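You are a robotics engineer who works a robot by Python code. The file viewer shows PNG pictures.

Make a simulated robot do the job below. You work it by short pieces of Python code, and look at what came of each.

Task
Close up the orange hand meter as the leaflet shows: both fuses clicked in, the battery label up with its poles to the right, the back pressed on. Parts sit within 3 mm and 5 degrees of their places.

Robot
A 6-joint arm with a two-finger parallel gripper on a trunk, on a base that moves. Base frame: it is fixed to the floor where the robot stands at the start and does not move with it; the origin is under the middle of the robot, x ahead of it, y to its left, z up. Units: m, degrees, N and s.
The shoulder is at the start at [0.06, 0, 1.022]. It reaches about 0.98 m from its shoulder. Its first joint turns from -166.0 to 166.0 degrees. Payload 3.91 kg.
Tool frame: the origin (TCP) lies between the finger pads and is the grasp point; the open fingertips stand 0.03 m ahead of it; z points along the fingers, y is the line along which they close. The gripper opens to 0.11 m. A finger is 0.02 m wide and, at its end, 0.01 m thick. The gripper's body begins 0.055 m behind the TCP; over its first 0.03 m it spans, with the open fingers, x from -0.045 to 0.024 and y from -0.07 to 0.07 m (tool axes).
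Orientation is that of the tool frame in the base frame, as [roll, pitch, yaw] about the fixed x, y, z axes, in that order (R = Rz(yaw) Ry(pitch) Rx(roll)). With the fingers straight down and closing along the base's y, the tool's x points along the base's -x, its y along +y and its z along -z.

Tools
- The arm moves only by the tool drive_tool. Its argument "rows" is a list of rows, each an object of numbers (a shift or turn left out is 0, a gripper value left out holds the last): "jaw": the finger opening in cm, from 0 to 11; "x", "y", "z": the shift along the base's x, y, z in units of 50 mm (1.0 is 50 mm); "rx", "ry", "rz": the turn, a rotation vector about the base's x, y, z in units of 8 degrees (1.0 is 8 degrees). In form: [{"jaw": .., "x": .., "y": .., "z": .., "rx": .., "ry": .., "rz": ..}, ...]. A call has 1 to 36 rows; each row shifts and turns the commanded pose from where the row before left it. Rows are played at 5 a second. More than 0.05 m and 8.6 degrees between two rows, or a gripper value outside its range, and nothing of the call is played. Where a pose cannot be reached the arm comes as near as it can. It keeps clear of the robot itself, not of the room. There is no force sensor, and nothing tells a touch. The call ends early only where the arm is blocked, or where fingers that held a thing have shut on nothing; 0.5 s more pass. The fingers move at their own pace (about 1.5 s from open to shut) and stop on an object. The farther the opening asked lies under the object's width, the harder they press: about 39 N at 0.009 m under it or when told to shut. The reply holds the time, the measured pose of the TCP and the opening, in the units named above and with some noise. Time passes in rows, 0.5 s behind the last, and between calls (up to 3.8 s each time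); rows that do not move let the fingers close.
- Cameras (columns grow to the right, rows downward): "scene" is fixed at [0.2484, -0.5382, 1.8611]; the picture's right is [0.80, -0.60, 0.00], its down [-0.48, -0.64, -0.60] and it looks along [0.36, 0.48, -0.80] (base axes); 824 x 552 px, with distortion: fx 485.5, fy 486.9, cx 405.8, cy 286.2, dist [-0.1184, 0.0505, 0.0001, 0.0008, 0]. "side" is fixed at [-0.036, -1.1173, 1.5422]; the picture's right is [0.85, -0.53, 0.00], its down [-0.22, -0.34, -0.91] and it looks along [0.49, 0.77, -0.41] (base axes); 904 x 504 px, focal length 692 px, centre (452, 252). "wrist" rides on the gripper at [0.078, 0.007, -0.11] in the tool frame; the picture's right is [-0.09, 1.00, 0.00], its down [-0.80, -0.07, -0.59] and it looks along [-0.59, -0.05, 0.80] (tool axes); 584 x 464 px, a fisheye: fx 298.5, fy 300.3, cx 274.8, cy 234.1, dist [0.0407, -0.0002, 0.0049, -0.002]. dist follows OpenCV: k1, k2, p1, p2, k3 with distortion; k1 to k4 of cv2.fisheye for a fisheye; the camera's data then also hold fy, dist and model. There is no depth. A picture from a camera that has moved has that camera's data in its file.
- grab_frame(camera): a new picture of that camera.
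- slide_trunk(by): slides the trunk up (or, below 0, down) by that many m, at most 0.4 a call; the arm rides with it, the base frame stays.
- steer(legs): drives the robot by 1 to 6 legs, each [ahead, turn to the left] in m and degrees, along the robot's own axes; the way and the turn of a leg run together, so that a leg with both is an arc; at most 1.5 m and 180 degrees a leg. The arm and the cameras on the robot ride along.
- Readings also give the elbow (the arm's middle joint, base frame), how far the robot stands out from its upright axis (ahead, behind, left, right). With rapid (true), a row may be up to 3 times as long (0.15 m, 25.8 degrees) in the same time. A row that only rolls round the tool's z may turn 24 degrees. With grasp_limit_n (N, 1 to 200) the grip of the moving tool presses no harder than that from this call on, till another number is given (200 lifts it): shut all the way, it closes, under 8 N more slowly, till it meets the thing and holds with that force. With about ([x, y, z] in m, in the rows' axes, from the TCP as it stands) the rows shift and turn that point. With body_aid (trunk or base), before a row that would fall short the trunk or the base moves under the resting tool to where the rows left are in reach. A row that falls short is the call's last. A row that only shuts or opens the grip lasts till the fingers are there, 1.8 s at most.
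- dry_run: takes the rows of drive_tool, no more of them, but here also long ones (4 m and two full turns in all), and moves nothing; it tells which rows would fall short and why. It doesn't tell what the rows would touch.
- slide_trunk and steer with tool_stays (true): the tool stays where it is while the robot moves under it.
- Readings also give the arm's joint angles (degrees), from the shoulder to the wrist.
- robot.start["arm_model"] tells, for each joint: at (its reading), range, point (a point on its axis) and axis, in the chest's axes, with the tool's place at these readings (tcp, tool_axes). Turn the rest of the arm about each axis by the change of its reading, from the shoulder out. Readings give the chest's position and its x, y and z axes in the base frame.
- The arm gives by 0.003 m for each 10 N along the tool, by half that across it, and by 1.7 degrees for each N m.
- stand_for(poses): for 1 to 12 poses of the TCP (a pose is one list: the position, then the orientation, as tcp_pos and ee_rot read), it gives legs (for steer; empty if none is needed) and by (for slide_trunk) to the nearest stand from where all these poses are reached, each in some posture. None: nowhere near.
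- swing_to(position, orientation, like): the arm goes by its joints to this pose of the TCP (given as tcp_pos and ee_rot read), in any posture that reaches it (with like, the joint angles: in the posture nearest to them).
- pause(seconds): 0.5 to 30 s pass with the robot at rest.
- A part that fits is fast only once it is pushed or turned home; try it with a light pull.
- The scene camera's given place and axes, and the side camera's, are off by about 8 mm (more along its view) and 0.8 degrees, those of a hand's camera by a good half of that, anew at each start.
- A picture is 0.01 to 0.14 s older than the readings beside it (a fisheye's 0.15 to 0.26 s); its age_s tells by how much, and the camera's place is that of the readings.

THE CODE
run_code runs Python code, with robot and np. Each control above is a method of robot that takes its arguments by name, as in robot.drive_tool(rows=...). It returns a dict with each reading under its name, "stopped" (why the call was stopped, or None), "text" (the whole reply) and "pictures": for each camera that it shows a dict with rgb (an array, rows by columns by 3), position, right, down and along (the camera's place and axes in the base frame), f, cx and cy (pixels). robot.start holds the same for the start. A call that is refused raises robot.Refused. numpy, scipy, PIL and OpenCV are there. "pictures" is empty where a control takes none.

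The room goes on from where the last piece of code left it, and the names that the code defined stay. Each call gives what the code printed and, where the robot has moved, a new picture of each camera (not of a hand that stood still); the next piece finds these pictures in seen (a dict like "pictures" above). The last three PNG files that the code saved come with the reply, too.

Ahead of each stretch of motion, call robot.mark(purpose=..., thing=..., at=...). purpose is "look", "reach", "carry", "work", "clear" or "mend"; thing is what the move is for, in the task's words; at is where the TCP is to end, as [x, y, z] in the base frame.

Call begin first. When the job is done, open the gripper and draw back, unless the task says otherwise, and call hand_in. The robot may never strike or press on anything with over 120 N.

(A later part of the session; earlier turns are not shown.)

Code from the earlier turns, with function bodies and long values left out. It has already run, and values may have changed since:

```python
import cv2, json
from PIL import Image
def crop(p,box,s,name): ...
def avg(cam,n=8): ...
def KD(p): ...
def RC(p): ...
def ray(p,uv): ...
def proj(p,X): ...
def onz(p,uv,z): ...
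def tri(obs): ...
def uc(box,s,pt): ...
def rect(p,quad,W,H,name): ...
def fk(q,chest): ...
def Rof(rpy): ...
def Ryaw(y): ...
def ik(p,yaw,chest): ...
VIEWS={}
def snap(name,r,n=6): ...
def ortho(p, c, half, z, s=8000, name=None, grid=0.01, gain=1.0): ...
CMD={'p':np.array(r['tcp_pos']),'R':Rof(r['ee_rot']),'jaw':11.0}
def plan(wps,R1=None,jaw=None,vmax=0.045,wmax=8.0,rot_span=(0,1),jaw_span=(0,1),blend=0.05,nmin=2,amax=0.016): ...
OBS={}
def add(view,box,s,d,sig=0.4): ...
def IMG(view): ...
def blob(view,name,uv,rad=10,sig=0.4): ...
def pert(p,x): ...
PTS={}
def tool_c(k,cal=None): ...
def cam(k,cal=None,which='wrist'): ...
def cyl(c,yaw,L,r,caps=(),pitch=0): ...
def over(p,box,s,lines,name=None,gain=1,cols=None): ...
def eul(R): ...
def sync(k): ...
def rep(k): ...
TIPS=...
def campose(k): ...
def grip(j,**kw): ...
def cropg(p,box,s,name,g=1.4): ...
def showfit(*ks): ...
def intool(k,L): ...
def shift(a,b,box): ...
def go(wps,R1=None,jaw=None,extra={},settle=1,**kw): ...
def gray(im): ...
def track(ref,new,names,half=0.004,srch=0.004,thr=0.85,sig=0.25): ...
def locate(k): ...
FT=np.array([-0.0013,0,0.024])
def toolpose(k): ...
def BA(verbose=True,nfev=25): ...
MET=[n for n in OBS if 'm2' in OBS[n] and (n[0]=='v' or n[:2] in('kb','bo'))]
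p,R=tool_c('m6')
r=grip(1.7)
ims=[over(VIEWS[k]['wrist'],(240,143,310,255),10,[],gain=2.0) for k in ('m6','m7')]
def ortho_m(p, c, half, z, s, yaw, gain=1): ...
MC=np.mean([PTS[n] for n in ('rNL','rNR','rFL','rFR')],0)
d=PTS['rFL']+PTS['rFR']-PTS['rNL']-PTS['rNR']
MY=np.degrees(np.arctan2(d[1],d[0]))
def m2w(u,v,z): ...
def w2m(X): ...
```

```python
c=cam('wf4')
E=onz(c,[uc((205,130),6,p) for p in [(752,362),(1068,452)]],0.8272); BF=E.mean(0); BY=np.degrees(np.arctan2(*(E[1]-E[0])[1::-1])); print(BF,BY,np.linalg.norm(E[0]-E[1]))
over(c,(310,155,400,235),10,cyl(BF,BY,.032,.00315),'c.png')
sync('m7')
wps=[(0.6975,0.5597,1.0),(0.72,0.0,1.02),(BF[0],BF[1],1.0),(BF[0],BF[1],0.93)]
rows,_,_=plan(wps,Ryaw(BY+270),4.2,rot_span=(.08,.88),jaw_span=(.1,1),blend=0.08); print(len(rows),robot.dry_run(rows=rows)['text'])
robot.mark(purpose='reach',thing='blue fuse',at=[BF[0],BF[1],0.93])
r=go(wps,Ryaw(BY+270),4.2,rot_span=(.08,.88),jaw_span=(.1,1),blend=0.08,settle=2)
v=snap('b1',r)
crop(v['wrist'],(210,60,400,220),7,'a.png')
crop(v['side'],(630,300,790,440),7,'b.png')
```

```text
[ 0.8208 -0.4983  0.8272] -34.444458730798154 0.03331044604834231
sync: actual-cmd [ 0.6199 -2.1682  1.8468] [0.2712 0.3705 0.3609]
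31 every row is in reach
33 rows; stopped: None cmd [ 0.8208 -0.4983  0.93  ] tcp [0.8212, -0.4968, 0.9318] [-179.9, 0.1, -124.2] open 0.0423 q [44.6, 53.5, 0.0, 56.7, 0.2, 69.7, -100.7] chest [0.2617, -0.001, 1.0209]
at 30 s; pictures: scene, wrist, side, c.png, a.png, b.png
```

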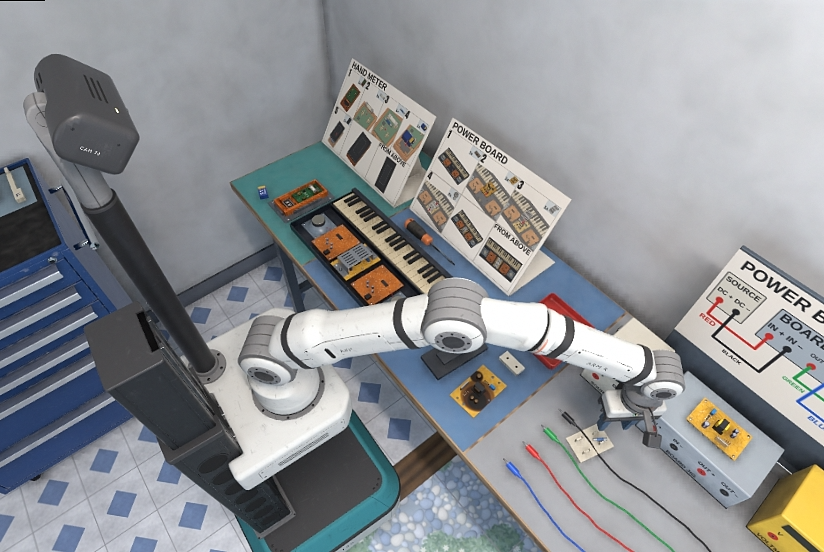

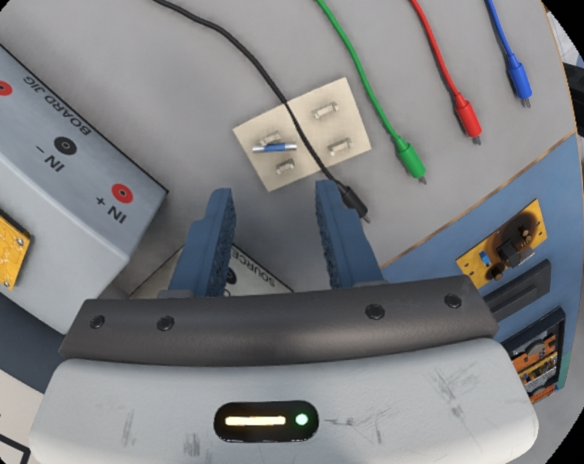

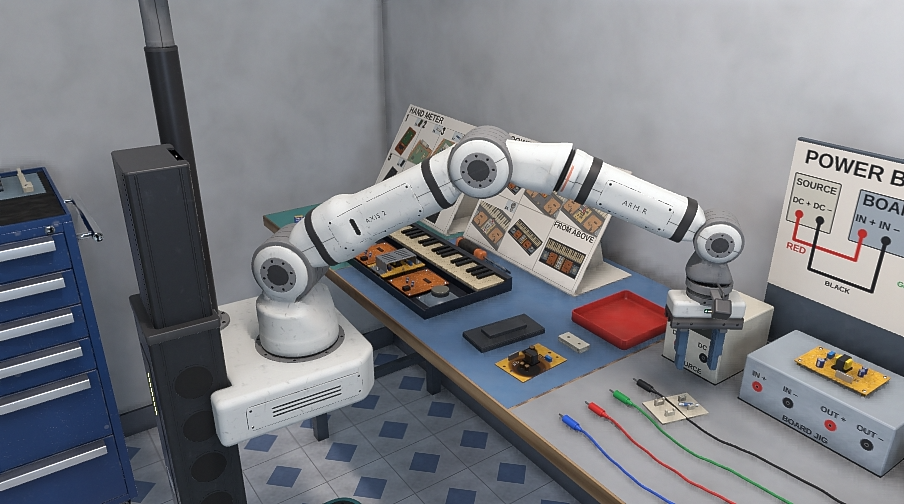

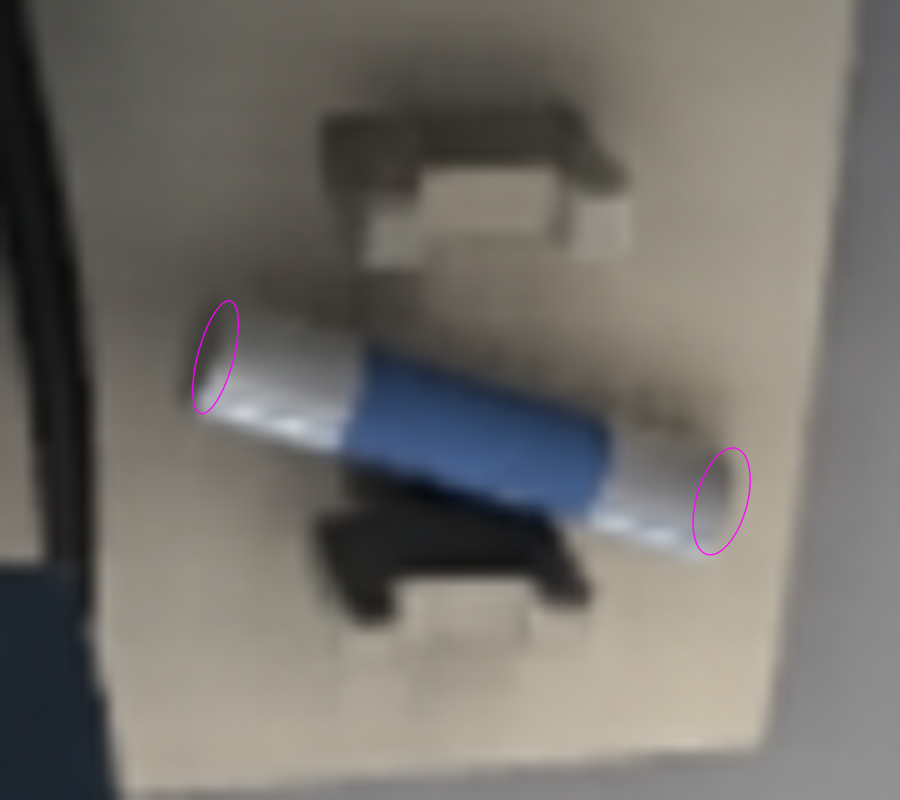

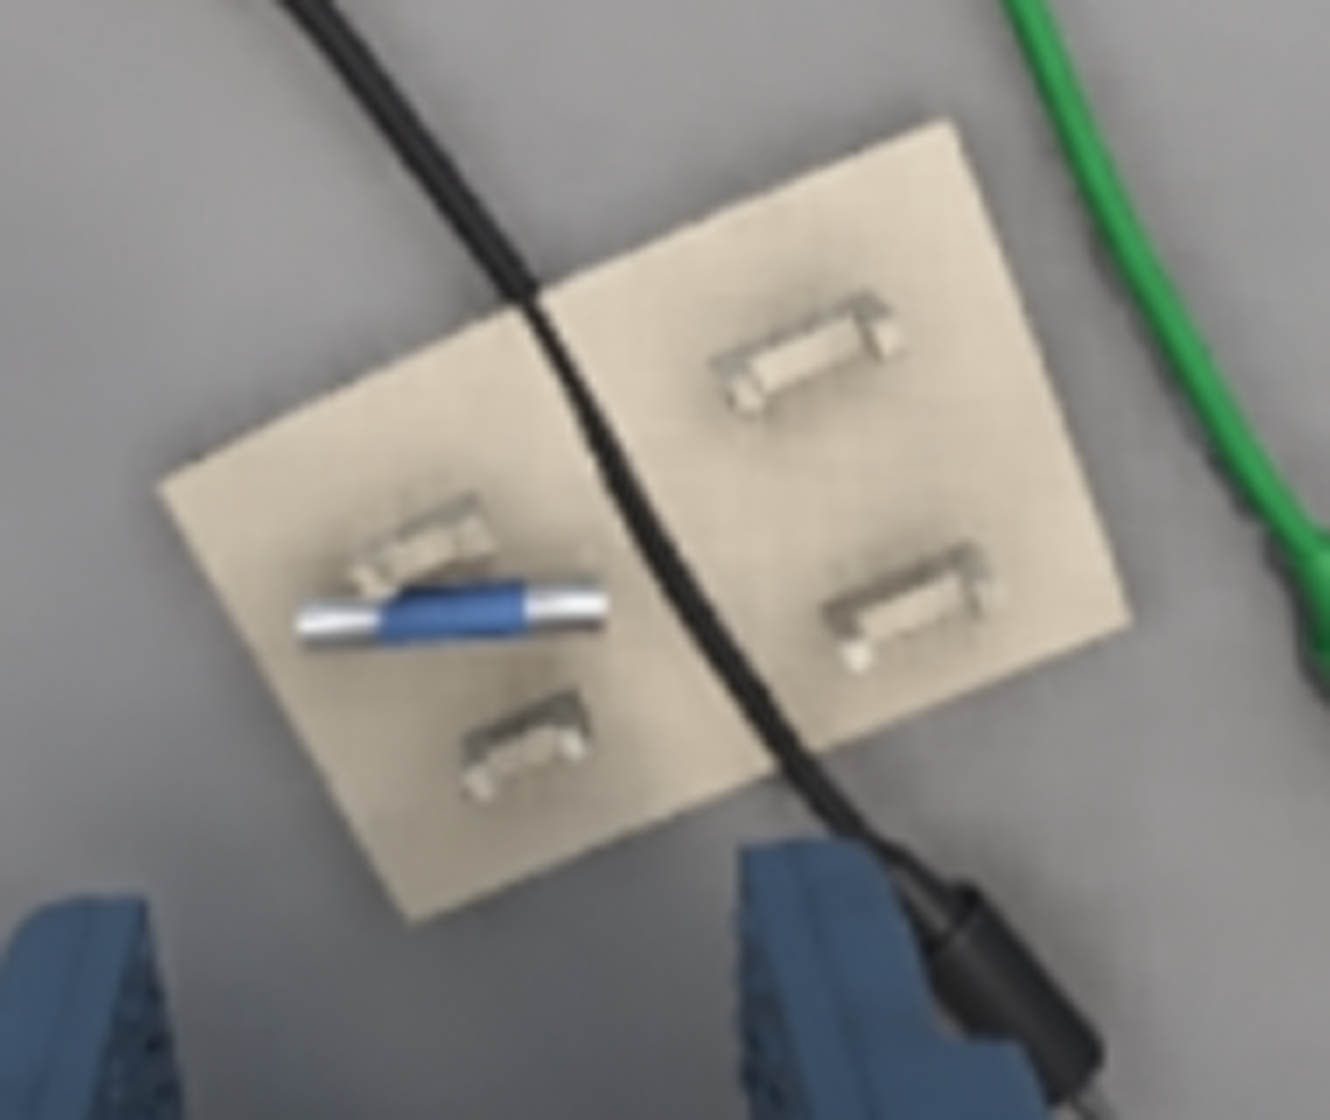

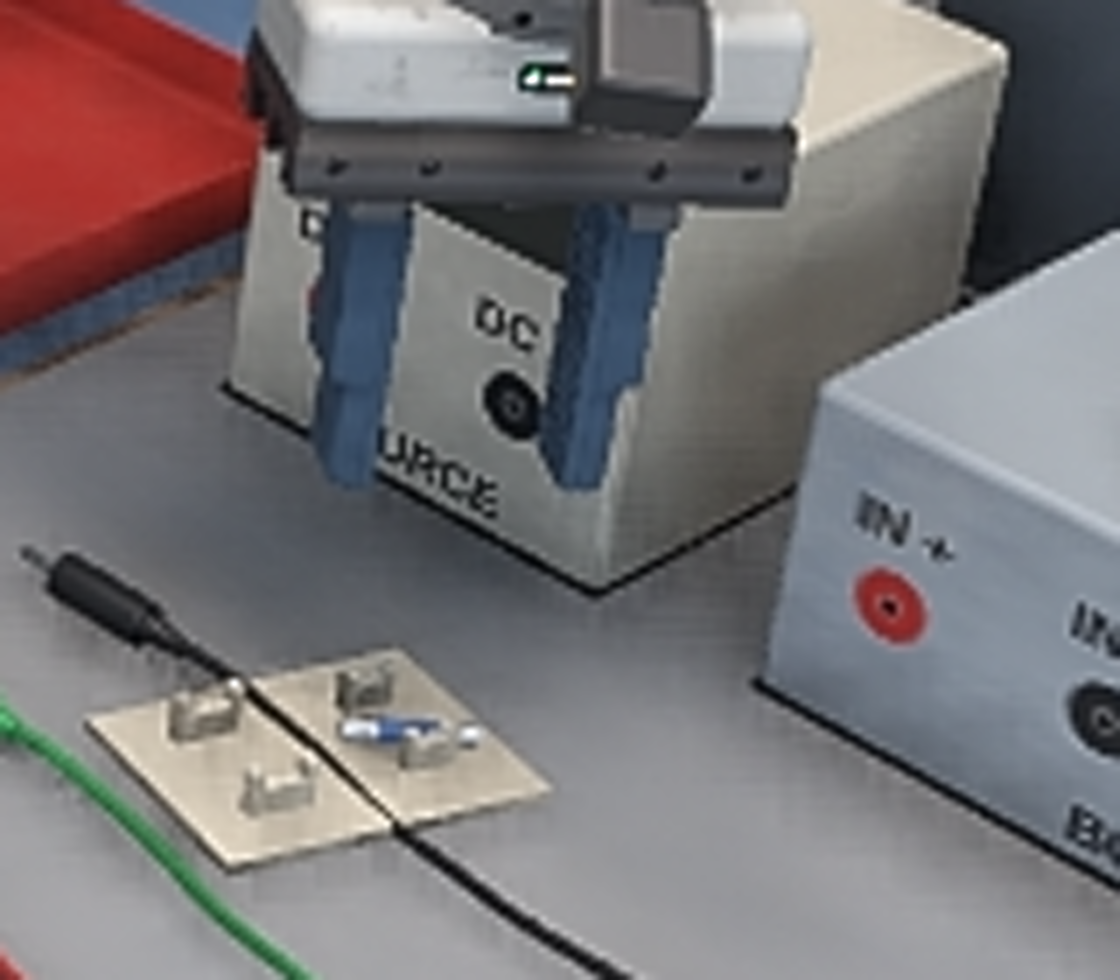

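```python
add('b1',(210,60),7,dict(cFR=(154,486),cNR=(949,117),cNL=(1134,622),cFL=(412,926)))
blob('b1','inp',np.array((122,194)),16,.6); blob('b1','inm',np.array((66,146)),16,.6)
TIPS+=[('b1','wrist',1,-1,0.042,np.array(uc((210,60),7,(148,896))),.4),('b1','wrist',1,1,0.042,np.array(uc((210,60),7,(738,846))),.4)]
TIPS+=[('b1','side',1,1,0.042,np.array(uc((630,300),7,(372,489))),.5),('b1','side',1,-1,0.042,np.array(uc((630,300),7,(561,491))),.5)]
BA(('c','r','in','dc'),nfev=15); showfit('b1')
c=cam('b1'); c4=cam('wf4')
X,e=tri([(c,uc((210,60),7,(452,613))),(c4,uc((310,155),10,(466,428)))]); print('blue',X,e)
E=onz(c,[uc((210,60),7,p) for p in [(299,622),(606,602)]],X[2]); print(E.mean(0),np.degrees(np.arctan2(*(E[0]-E[1])[1::-1])),np.linalg.norm(E[0]-E[1]))
# lead height by matching two views
for z in (0.822,0.824,0.826,0.828):
    a=onz(c,[uc((210,60),7,p) for p in [(620,480),(680,590),(740,682)]],z); b=onz(cam('D'),[uc((630,300),7,p) for p in [(358,789),(320,754),(280,719),(248,690)]],z)
    print(z,a[:,:2].ravel(),'side x at same y',np.interp(a[:,1],b[:,1],b[:,0]))
print('src corner',tri([(cam('S'),(639,388)),(cam('D'),(726,331))])[0],onz(cam('D'),[uc((630,300),7,(598,595)),uc((630,300),7,(752,684))],0.821))
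ortho(c,(0.815,-0.495),0.035,X[2],s=13000,name='a.png');ortho(c4,(0.815,-0.495),0.035,X[2],s=13000,name='b.png')
```

```text
cost 85.22390072008075 dof 451
S [ 2.7569  4.5119 -0.7276] [-0.0171 -0.7581  1.0865] sd [3.1 2.2 2.4] [0.1  0.16 0.07]
D [ 0.9107 16.52    1.9109] [-0.2461  0.1076 -0.162 ] sd [3.4 1.7 3.9] [0.09 0.18 0.1 ]
M [ 1.1087 -0.8885  3.8834] [-0.3653 -0.1339  0.0669] sd [0.4 0.2 0.5] [0.08 0.12 0.08]
T [-0.509   0.7407]
b1 [0.21 0.14 0.15] [ 0.02 -0.   -0.06]
m1 [-0.39 -0.19  2.34] [-0.04  0.04  0.01]
m2 [ 0.83 -0.62  2.25] [-0.03  0.09  0.12]
m3 [0.05 0.56 0.46] [-0.01  0.01  0.07]
m4 [-0.59  0.12  0.03] [ 0.03 -0.06 -0.11]
m5 [ 0.44 -0.11 -0.16] [-0.   -0.04 -0.14]
m6 [ 0.11  0.06 -0.59] [-0.01  0.02  0.06]
m7 [-0.43 -0.13  0.19] [0.01 0.02 0.03]
stand [ 1.33 -0.05  0.04] [-0.07  0.01  0.04]
start [ 0.08 -0.09 -0.06] [-0.    0.   -0.02]
wf1 [ 0.29  1.16 -0.1 ] [0.03 0.1  0.52]
wf2 [ 0.12 -0.09  2.51] [-0.05 -0.1   0.03]
wf3 [-0.69 -0.07  0.1 ] [0.01 0.03 0.04]
wf4 [-0.21 -0.09 -0.01] [ 0.   -0.01 -0.02]
cNL [ 0.7621 -0.4499  0.8238] [0.4 0.4 0.6] {'S': [0.3, -0.0], 'D': [0.7, 0.4], 'wf1': [-0.1, -0.0], 'stand': [-0.2, 0.5], 'wf2': [-0.3, -0.1], 'wf3': [-0.0, 0.1], 'wf4': [-0.1, -0.0], 'b1': [-0.2, 0.1]}
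cFL [ 0.8492 -0.4703  0.8238] [0.4 0.4 0.6] {'S': [0.1, 0.2], 'D': [0.0, 0.3], 'wf1': [-0.3, -0.2], 'stand': [0.1, -0.3], 'wf2': [0.2, 0.1], 'wf3': [-0.1, 0.1], 'wf4': [-0.0, 0.0], 'b1': [-0.1, 0.3]}
cFR [ 0.8355 -0.5285  0.8239] [0.4 0.4 0.6] {'S': [-0.1, -0.3], 'D': [0.1, 0.3], 'wf1': [-0.0, 0.1], 'wf2': [0.0, 0.1], 'wf3': [-0.1, -0.1], 'wf4': [0.3, -0.2], 'b1': [0.2, -0.2]}
cNR [ 0.7482 -0.5078  0.8238] [0.4 0.4 0.6] {'S': [-0.3, -0.1], 'D': [0.1, -0.1], 'wf1': [0.1, 0.3], 'b1': [0.1, 0.1]}
dcm [ 0.9105 -0.4485  0.862 ] [0.8 0.5 0.9] {'S': [0.2, 0.1], 'D': [-0.0, -0.0], 'wf1': [0.0, -0.1], 'wf2': [0.0, -0.1], 'wf3': [0.1, -0.0], 'wf4': [-0.1, 0.1]}
inp [ 0.9157 -0.5551  0.8619] [0.6 0.6 0.7] {'S': [-0.0, 0.1], 'D': [-0.1, 0.0], 'wf1': [0.1, -0.2], 'wf2': [0.2, 0.0], 'wf3': [0.0, -0.0], 'wf4': [-0.2, 0.2], 'b1': [0.0, -0.2]}
inm [ 0.9184 -0.61    0.862 ] [0.7 0.7 0.7] {'S': [-0.0, 0.0], 'D': [-0.2, 0.1], 'wf1': [0.2, -0.3], 'wf2': [0.3, 0.1], 'wf3': [0.1, -0.0], 'wf4': [-0.2, 0.2], 'b1': [-0.1, -0.3]}
rNL [0.5742 0.5896 0.8431] [0.7 0.5 0.8] {'m1': [0.2, -0.1], 'S': [0.2, -0.3], 'stand': [-0.3, -0.0], 'D': [-0.6, 0.2], 'm2': [-0.0, -0.2], 'm3': [-0.1, 0.1]}
rNR [0.5771 0.5182 0.8431] [0.7 0.7 0.8] {'m1': [-0.2, -0.1], 'm2': [0.0, -0.1], 'm3': [0.0, 0.1]}
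rFL [0.7256 0.5978 0.8431] [0.3 0.4 0.8] {'m1': [-0.3, -0.0], 'S': [-0.1, -0.2], 'stand': [-0.4, -0.5], 'D': [0.7, 0.1], 'm2': [-0.1, -0.5], 'm3': [-0.1, 0.0], 'm4': [0.2, 0.2]}
rFR [0.729  0.5258 0.8431] [0.4 0.6 0.8] {'m1': [-0.0, 0.1], 'S': [-0.5, 0.2], 'stand': [-0.0, 0.0], 'D': [0.0, -0.2], 'm2': [0.0, -0.1]}
b1 fit [ 0.8214 -0.4971  0.9321] [-179.9507    0.0644 -124.2682] read [ 0.8212 -0.4972  0.9319] [-179.9401    0.0444 -124.2124] cam [ 0.8211 -0.4983  0.9322] [-179.9801   -0.0112 -124.2248]
blue [ 0.8202 -0.4981  0.827 ] [array([-0.,  0.]), array([-0.,  0.])]
[ 0.82   -0.4983  0.827 ] -35.597262163509114 0.032643696009059885
0.822 [ 0.798  -0.4971  0.8005 -0.4832  0.8017 -0.4703] side x at same y [0.7992 0.802  0.8043]
0.824 [ 0.7978 -0.4977  0.8002 -0.4839  0.8014 -0.4712] side x at same y [0.7972 0.7999 0.8022]
0.826 [ 0.7975 -0.4982  0.7999 -0.4846  0.8011 -0.472 ] side x at same y [0.7951 0.7977 0.8001]
0.828 [ 0.7973 -0.4988  0.7997 -0.4853  0.8008 -0.4728] side x at same y [0.793  0.7956 0.7979]
src corner [ 0.9182 -0.4791  0.9303] [[ 0.9141 -0.4796  0.821 ]
 [ 0.9152 -0.5249  0.821 ]]
at 30 s; pictures: a.png, b.png
```

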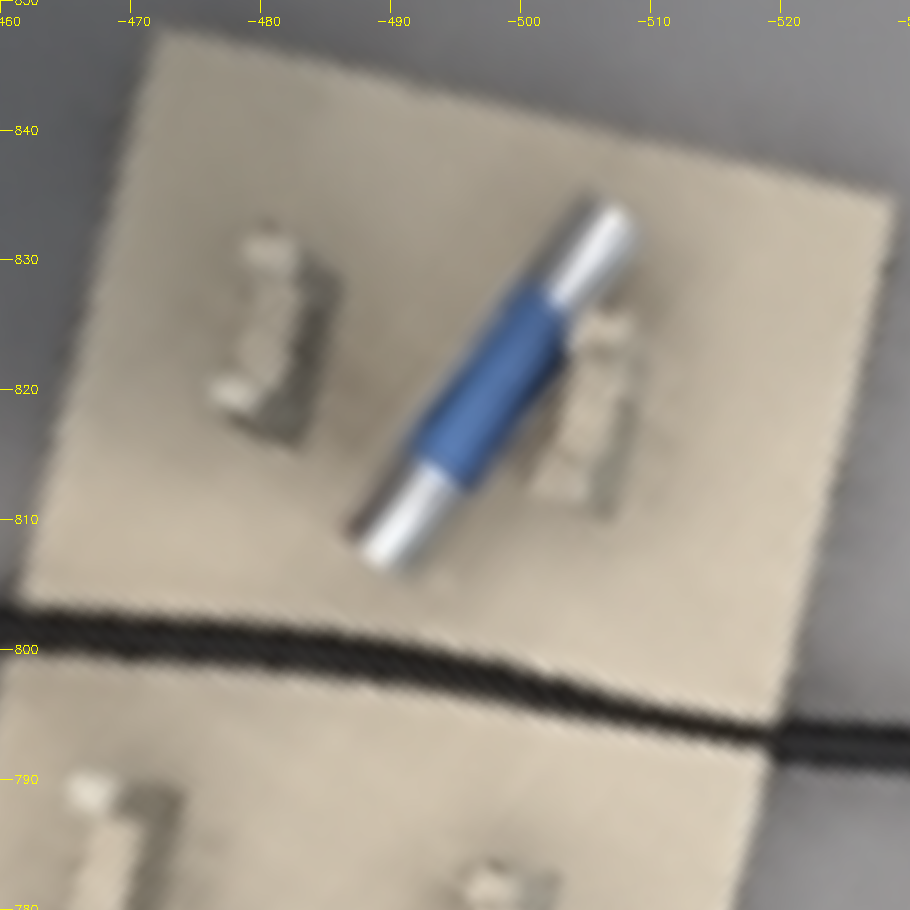

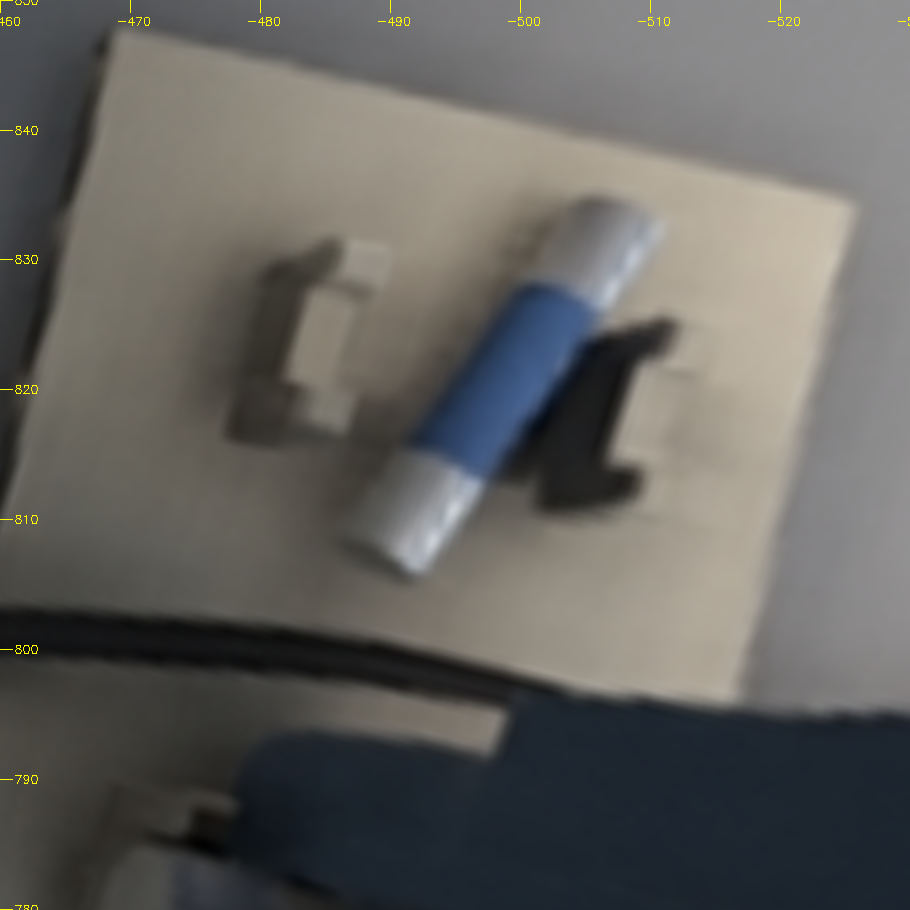

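```python
BF=np.array([0.8202,-0.4982,0.827]); BY=-35.0
sync('b1')
robot.mark(purpose='reach',thing='blue fuse',at=[BF[0],BF[1],0.8635])
r=go([(BF[0],BF[1],0.8635)],Ryaw(BY+270),3.9,vmax=0.02,settle=2)
v=snap('b2',r); CARD=['cNL','cFL','cFR','cNR']; 
track('b1','b2',CARD,half=0.005)
c=cam('b2')
for n in ('inp','inm'): blob('b2',n,proj(c,PTS[n])[0],20,.5)
locate('b2')
over(cam('b2'),(205,130,385,270),7,cyl(BF,BY,.032,.00315),'a.png')
crop(v['side'],(630,340,750,440),9,'b.png')
p,R=tool_c('b2'); print('fuse in tool',R.T@(BF-p))
```

```text
sync: actual-cmd [0.5475 1.1728 2.0621] [ 0.0253 -0.077   0.1762]
8 rows; stopped: None cmd [ 0.8202 -0.4982  0.8635] tcp [0.8203, -0.4995, 0.863] [179.9, 0.2, -125.3] open 0.039 q [44.8, 58.0, 0.0, 59.0, 0.2, 63.1, -99.9] chest [0.2617, -0.0009, 1.0209]
tracked 4 shift mm [-0.5703  0.328   0.    ]
blob far b2 inm [  3.5154 203.5342] [  7.4093 202.3115]
rms px 0.3125122585421196
b2 fit [ 0.8214 -0.4993  0.862 ] [ 179.9878    0.1452 -125.0804] read [ 0.8207 -0.4998  0.8629] [ 179.9279    0.1443 -125.3269] cam [ 0.8217 -0.5004  0.8627] [ 179.9557    0.0885 -125.3538]
fuse in tool [-0.0001  0.0016  0.035 ]
at 32 s; pictures: scene, wrist, side, a.png, b.png
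```

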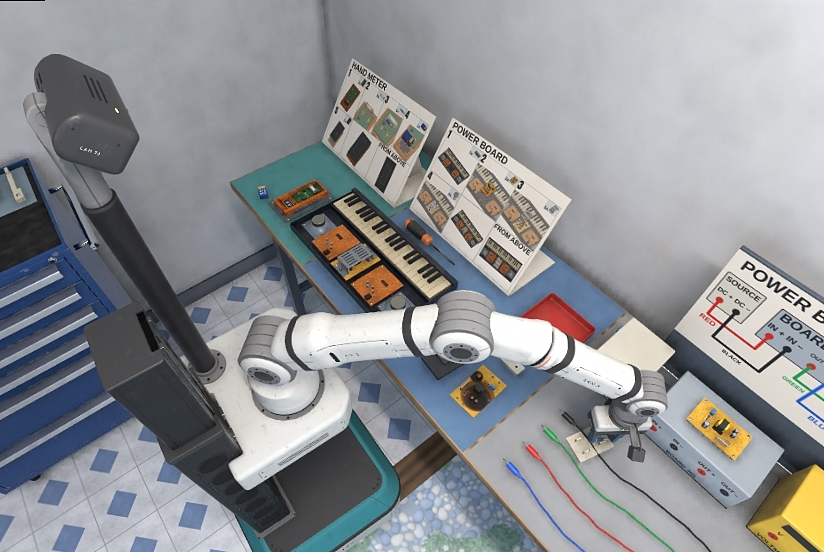

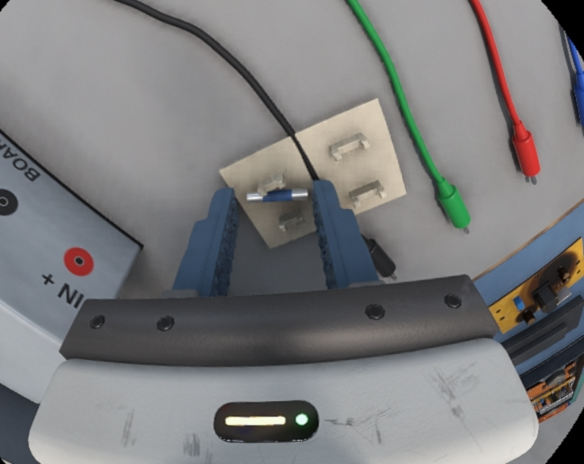

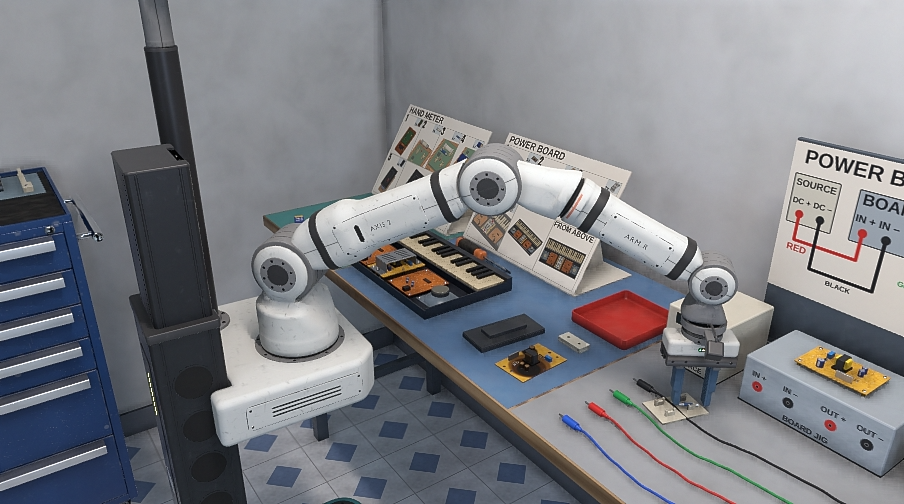

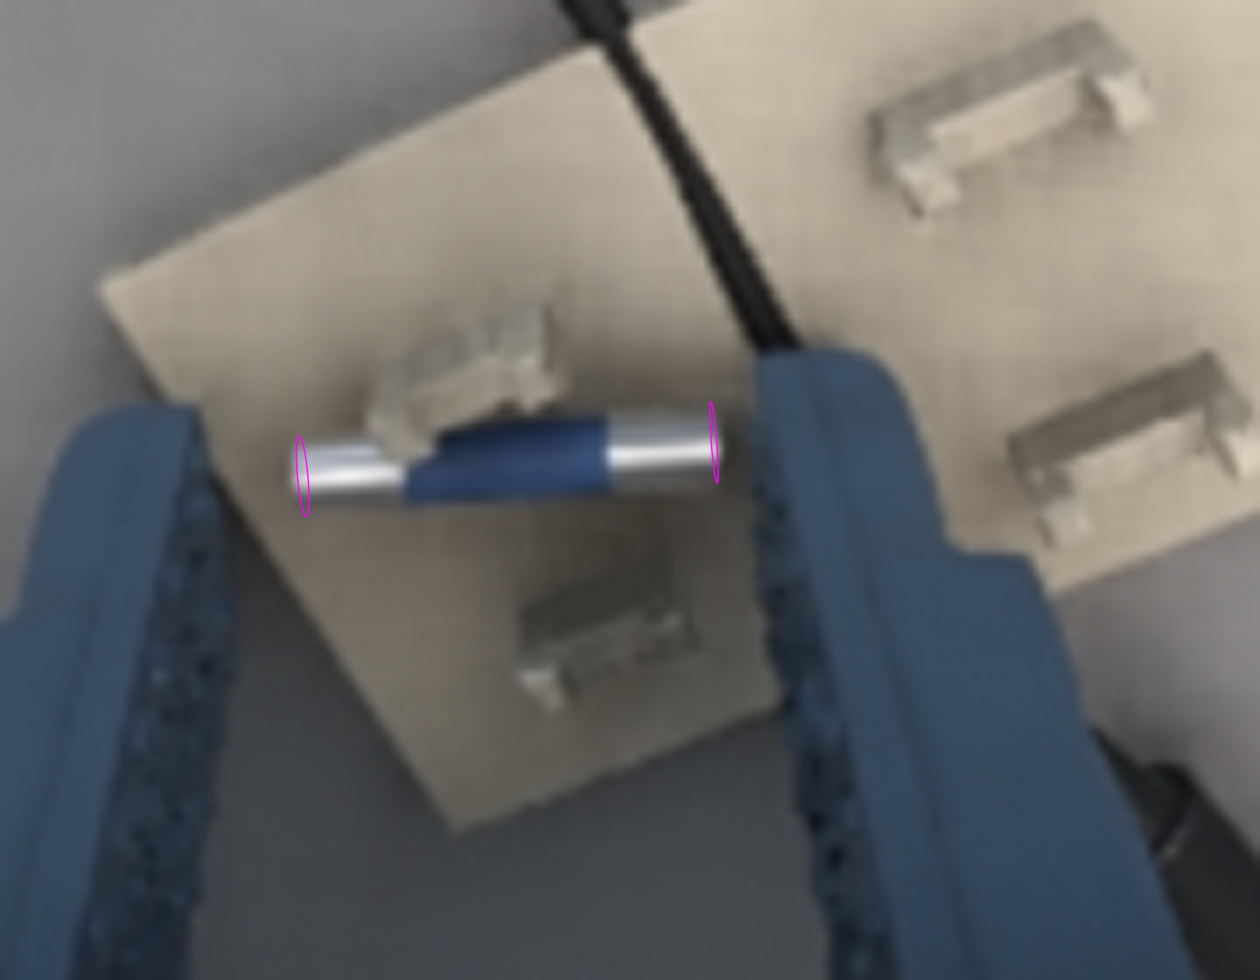

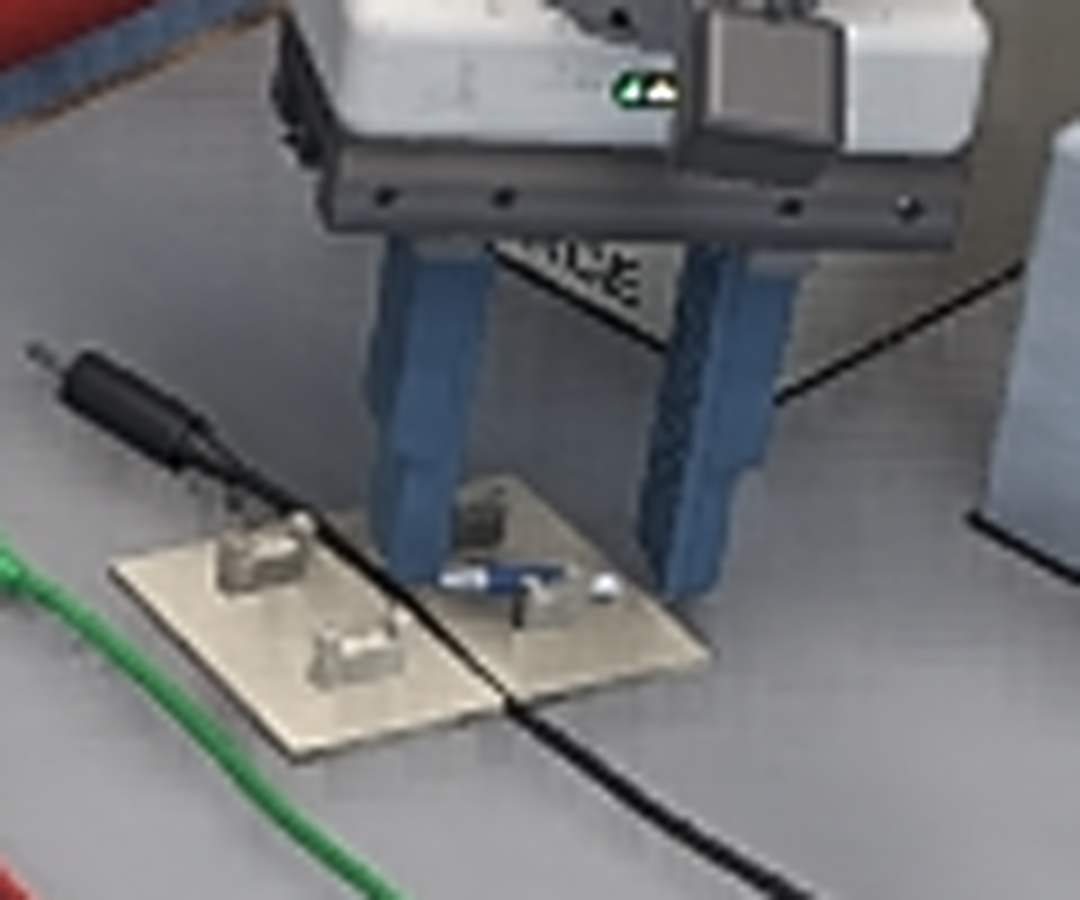

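```python
sync('b2')
robot.mark(purpose='reach',thing='blue fuse',at=[BF[0],BF[1],0.857])
r=go([(BF[0],BF[1],0.8568)],vmax=0.004,settle=1)
v=snap('b3',r); track('b1','b3',CARD,half=0.005)
blob('b3','inp',proj(cam('b3'),PTS['inp'])[0],22,.5)
locate('b3')
over(cam('b3'),(205,130,385,270),7,cyl(BF,BY,.032,.00315),'a.png')
p,R=tool_c('b3'); print('fuse in tool',R.T@(BF-p))
def fingers(o): return [np.array([[.0095,s*(o/2+.0007),.03],[-.0095,s*(o/2+.0007),.03],[-.0095,s*(o/2+.0107),.03],[.0095,s*(o/2+.0107),.03],[.0095,s*(o/2+.0007),.03]]) for s in (1,-1)]
over(cam('b3',which='side'),(630,360,730,430),12,intool('b3',fingers(.039))+cyl(BF,BY,.032,.00315)+[np.array([PTS[n] for n in CARD+CARD[:1]])],'b.png')
```

```text
sync: actual-cmd [ 1.183  -1.0578 -1.5304] [ 0.1258 -0.0734 -0.0804]
3 rows; stopped: None cmd [ 0.8202 -0.4982  0.8568] tcp [0.8202, -0.4975, 0.8556] [179.9, 0.2, -125.3] open 0.039 q [44.7, 58.0, 0.0, 59.9, 0.2, 62.1, -99.8] chest [0.2618, -0.001, 1.0209]
tracked 4 shift mm [-0.5433 -0.8371  0.    ]
rms px 0.2523659917372183
b3 fit [ 0.8205 -0.497   0.8569] [ 179.9472    0.1408 -125.3272] read [ 0.8203 -0.4973  0.8558] [ 179.9428    0.1266 -125.3043] cam [ 0.8204 -0.4969  0.8563] [ 179.9856    0.0533 -125.3087]
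fuse in tool [ 0.0013 -0.0005  0.0299]
at 33 s; pictures: scene, wrist, side, a.png, b.png
```

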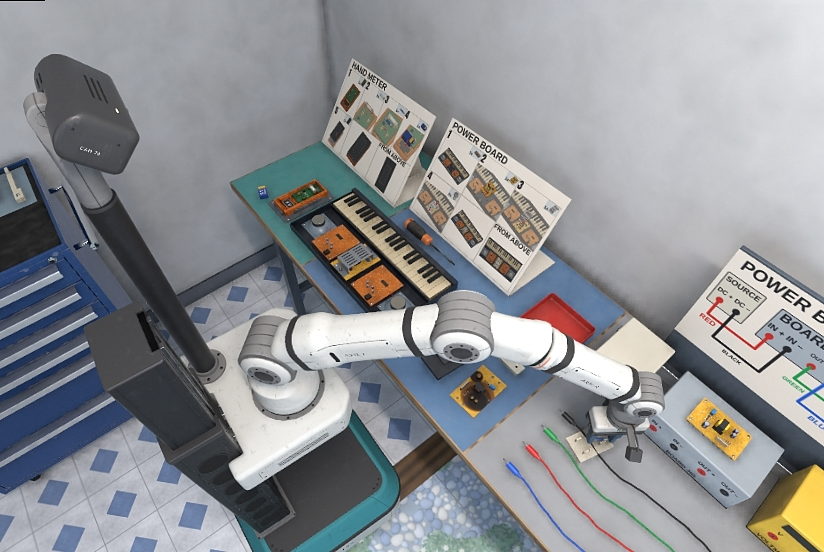

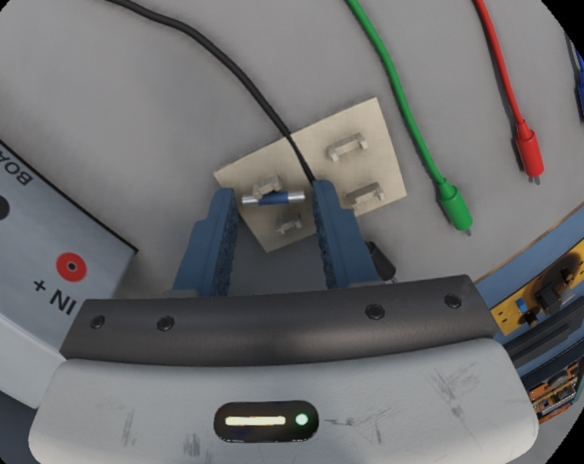

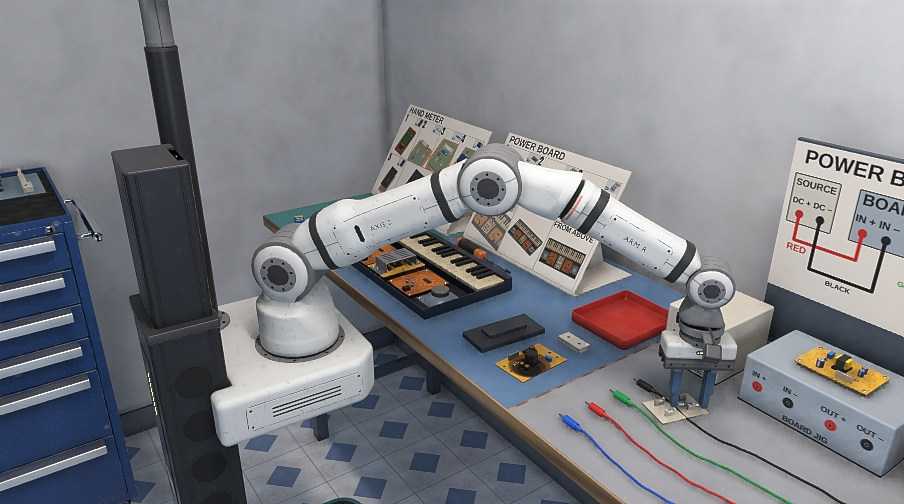

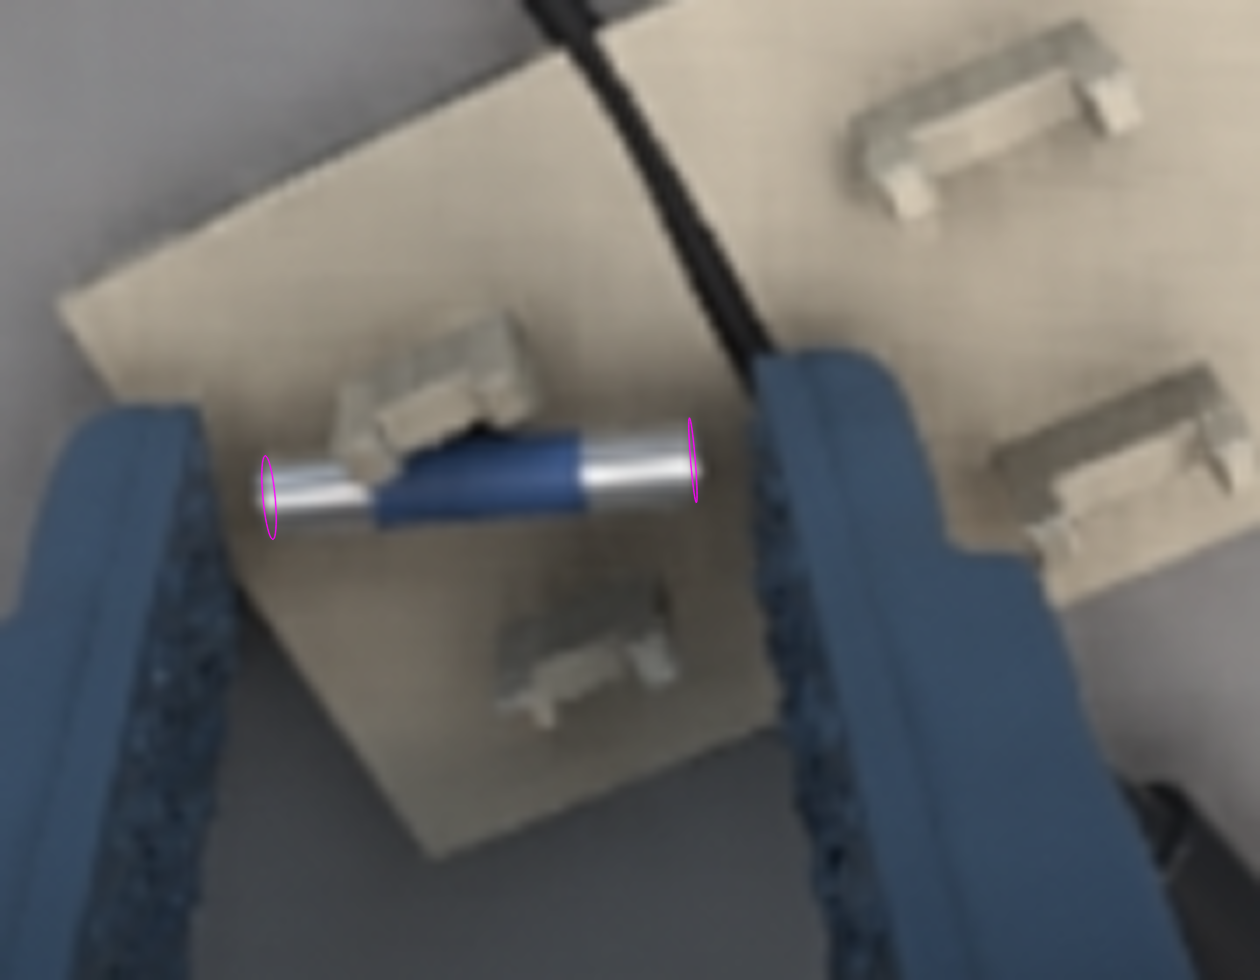

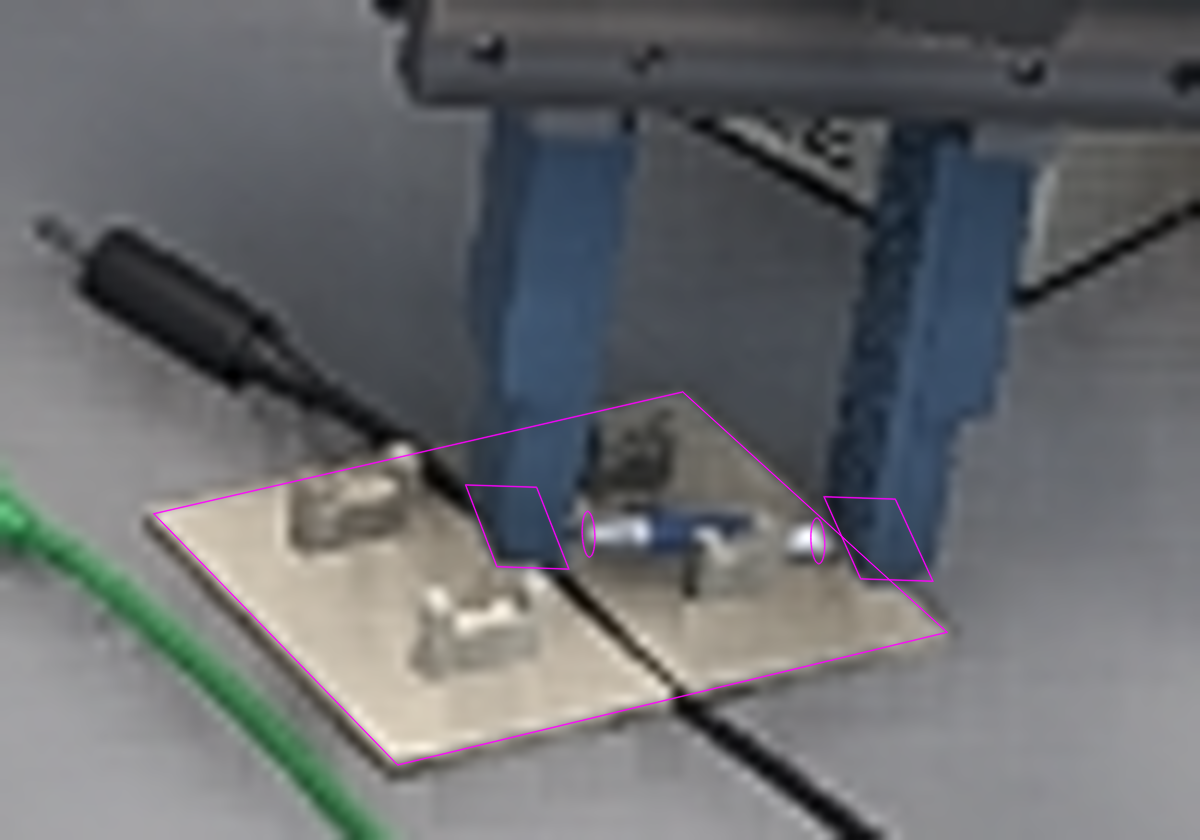

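```python
r=grip(0,grasp_limit_n=25)
v=snap('b4',r); track('b3','b4',CARD,half=0.005)
blob('b4','inp',proj(cam('b4'),PTS['inp'])[0],22,.5)
locate('b4')
over(cam('b4'),(205,130,385,270),7,cyl(BF,BY,.032,.00315),'a.png')
crop(v['side'],(630,360,730,430),12,'b.png')
```

```text
grip None 0.0308 [0.8203, -0.4976, 0.8572] [179.9, 0.1, -125.3]
tracked 4 shift mm [ 0.1822 -0.2712  0.    ]
rms px 0.2336453430612618
b4 fit [ 0.8206 -0.497   0.8566] [ 179.9312    0.1287 -125.308 ] read [ 0.8206 -0.4976  0.8572] [ 179.947     0.1186 -125.2673] cam [ 0.8214 -0.4975  0.8572] [ 179.994     0.1371 -125.2346]
at 34 s; pictures: scene, wrist, side, a.png, b.png
```

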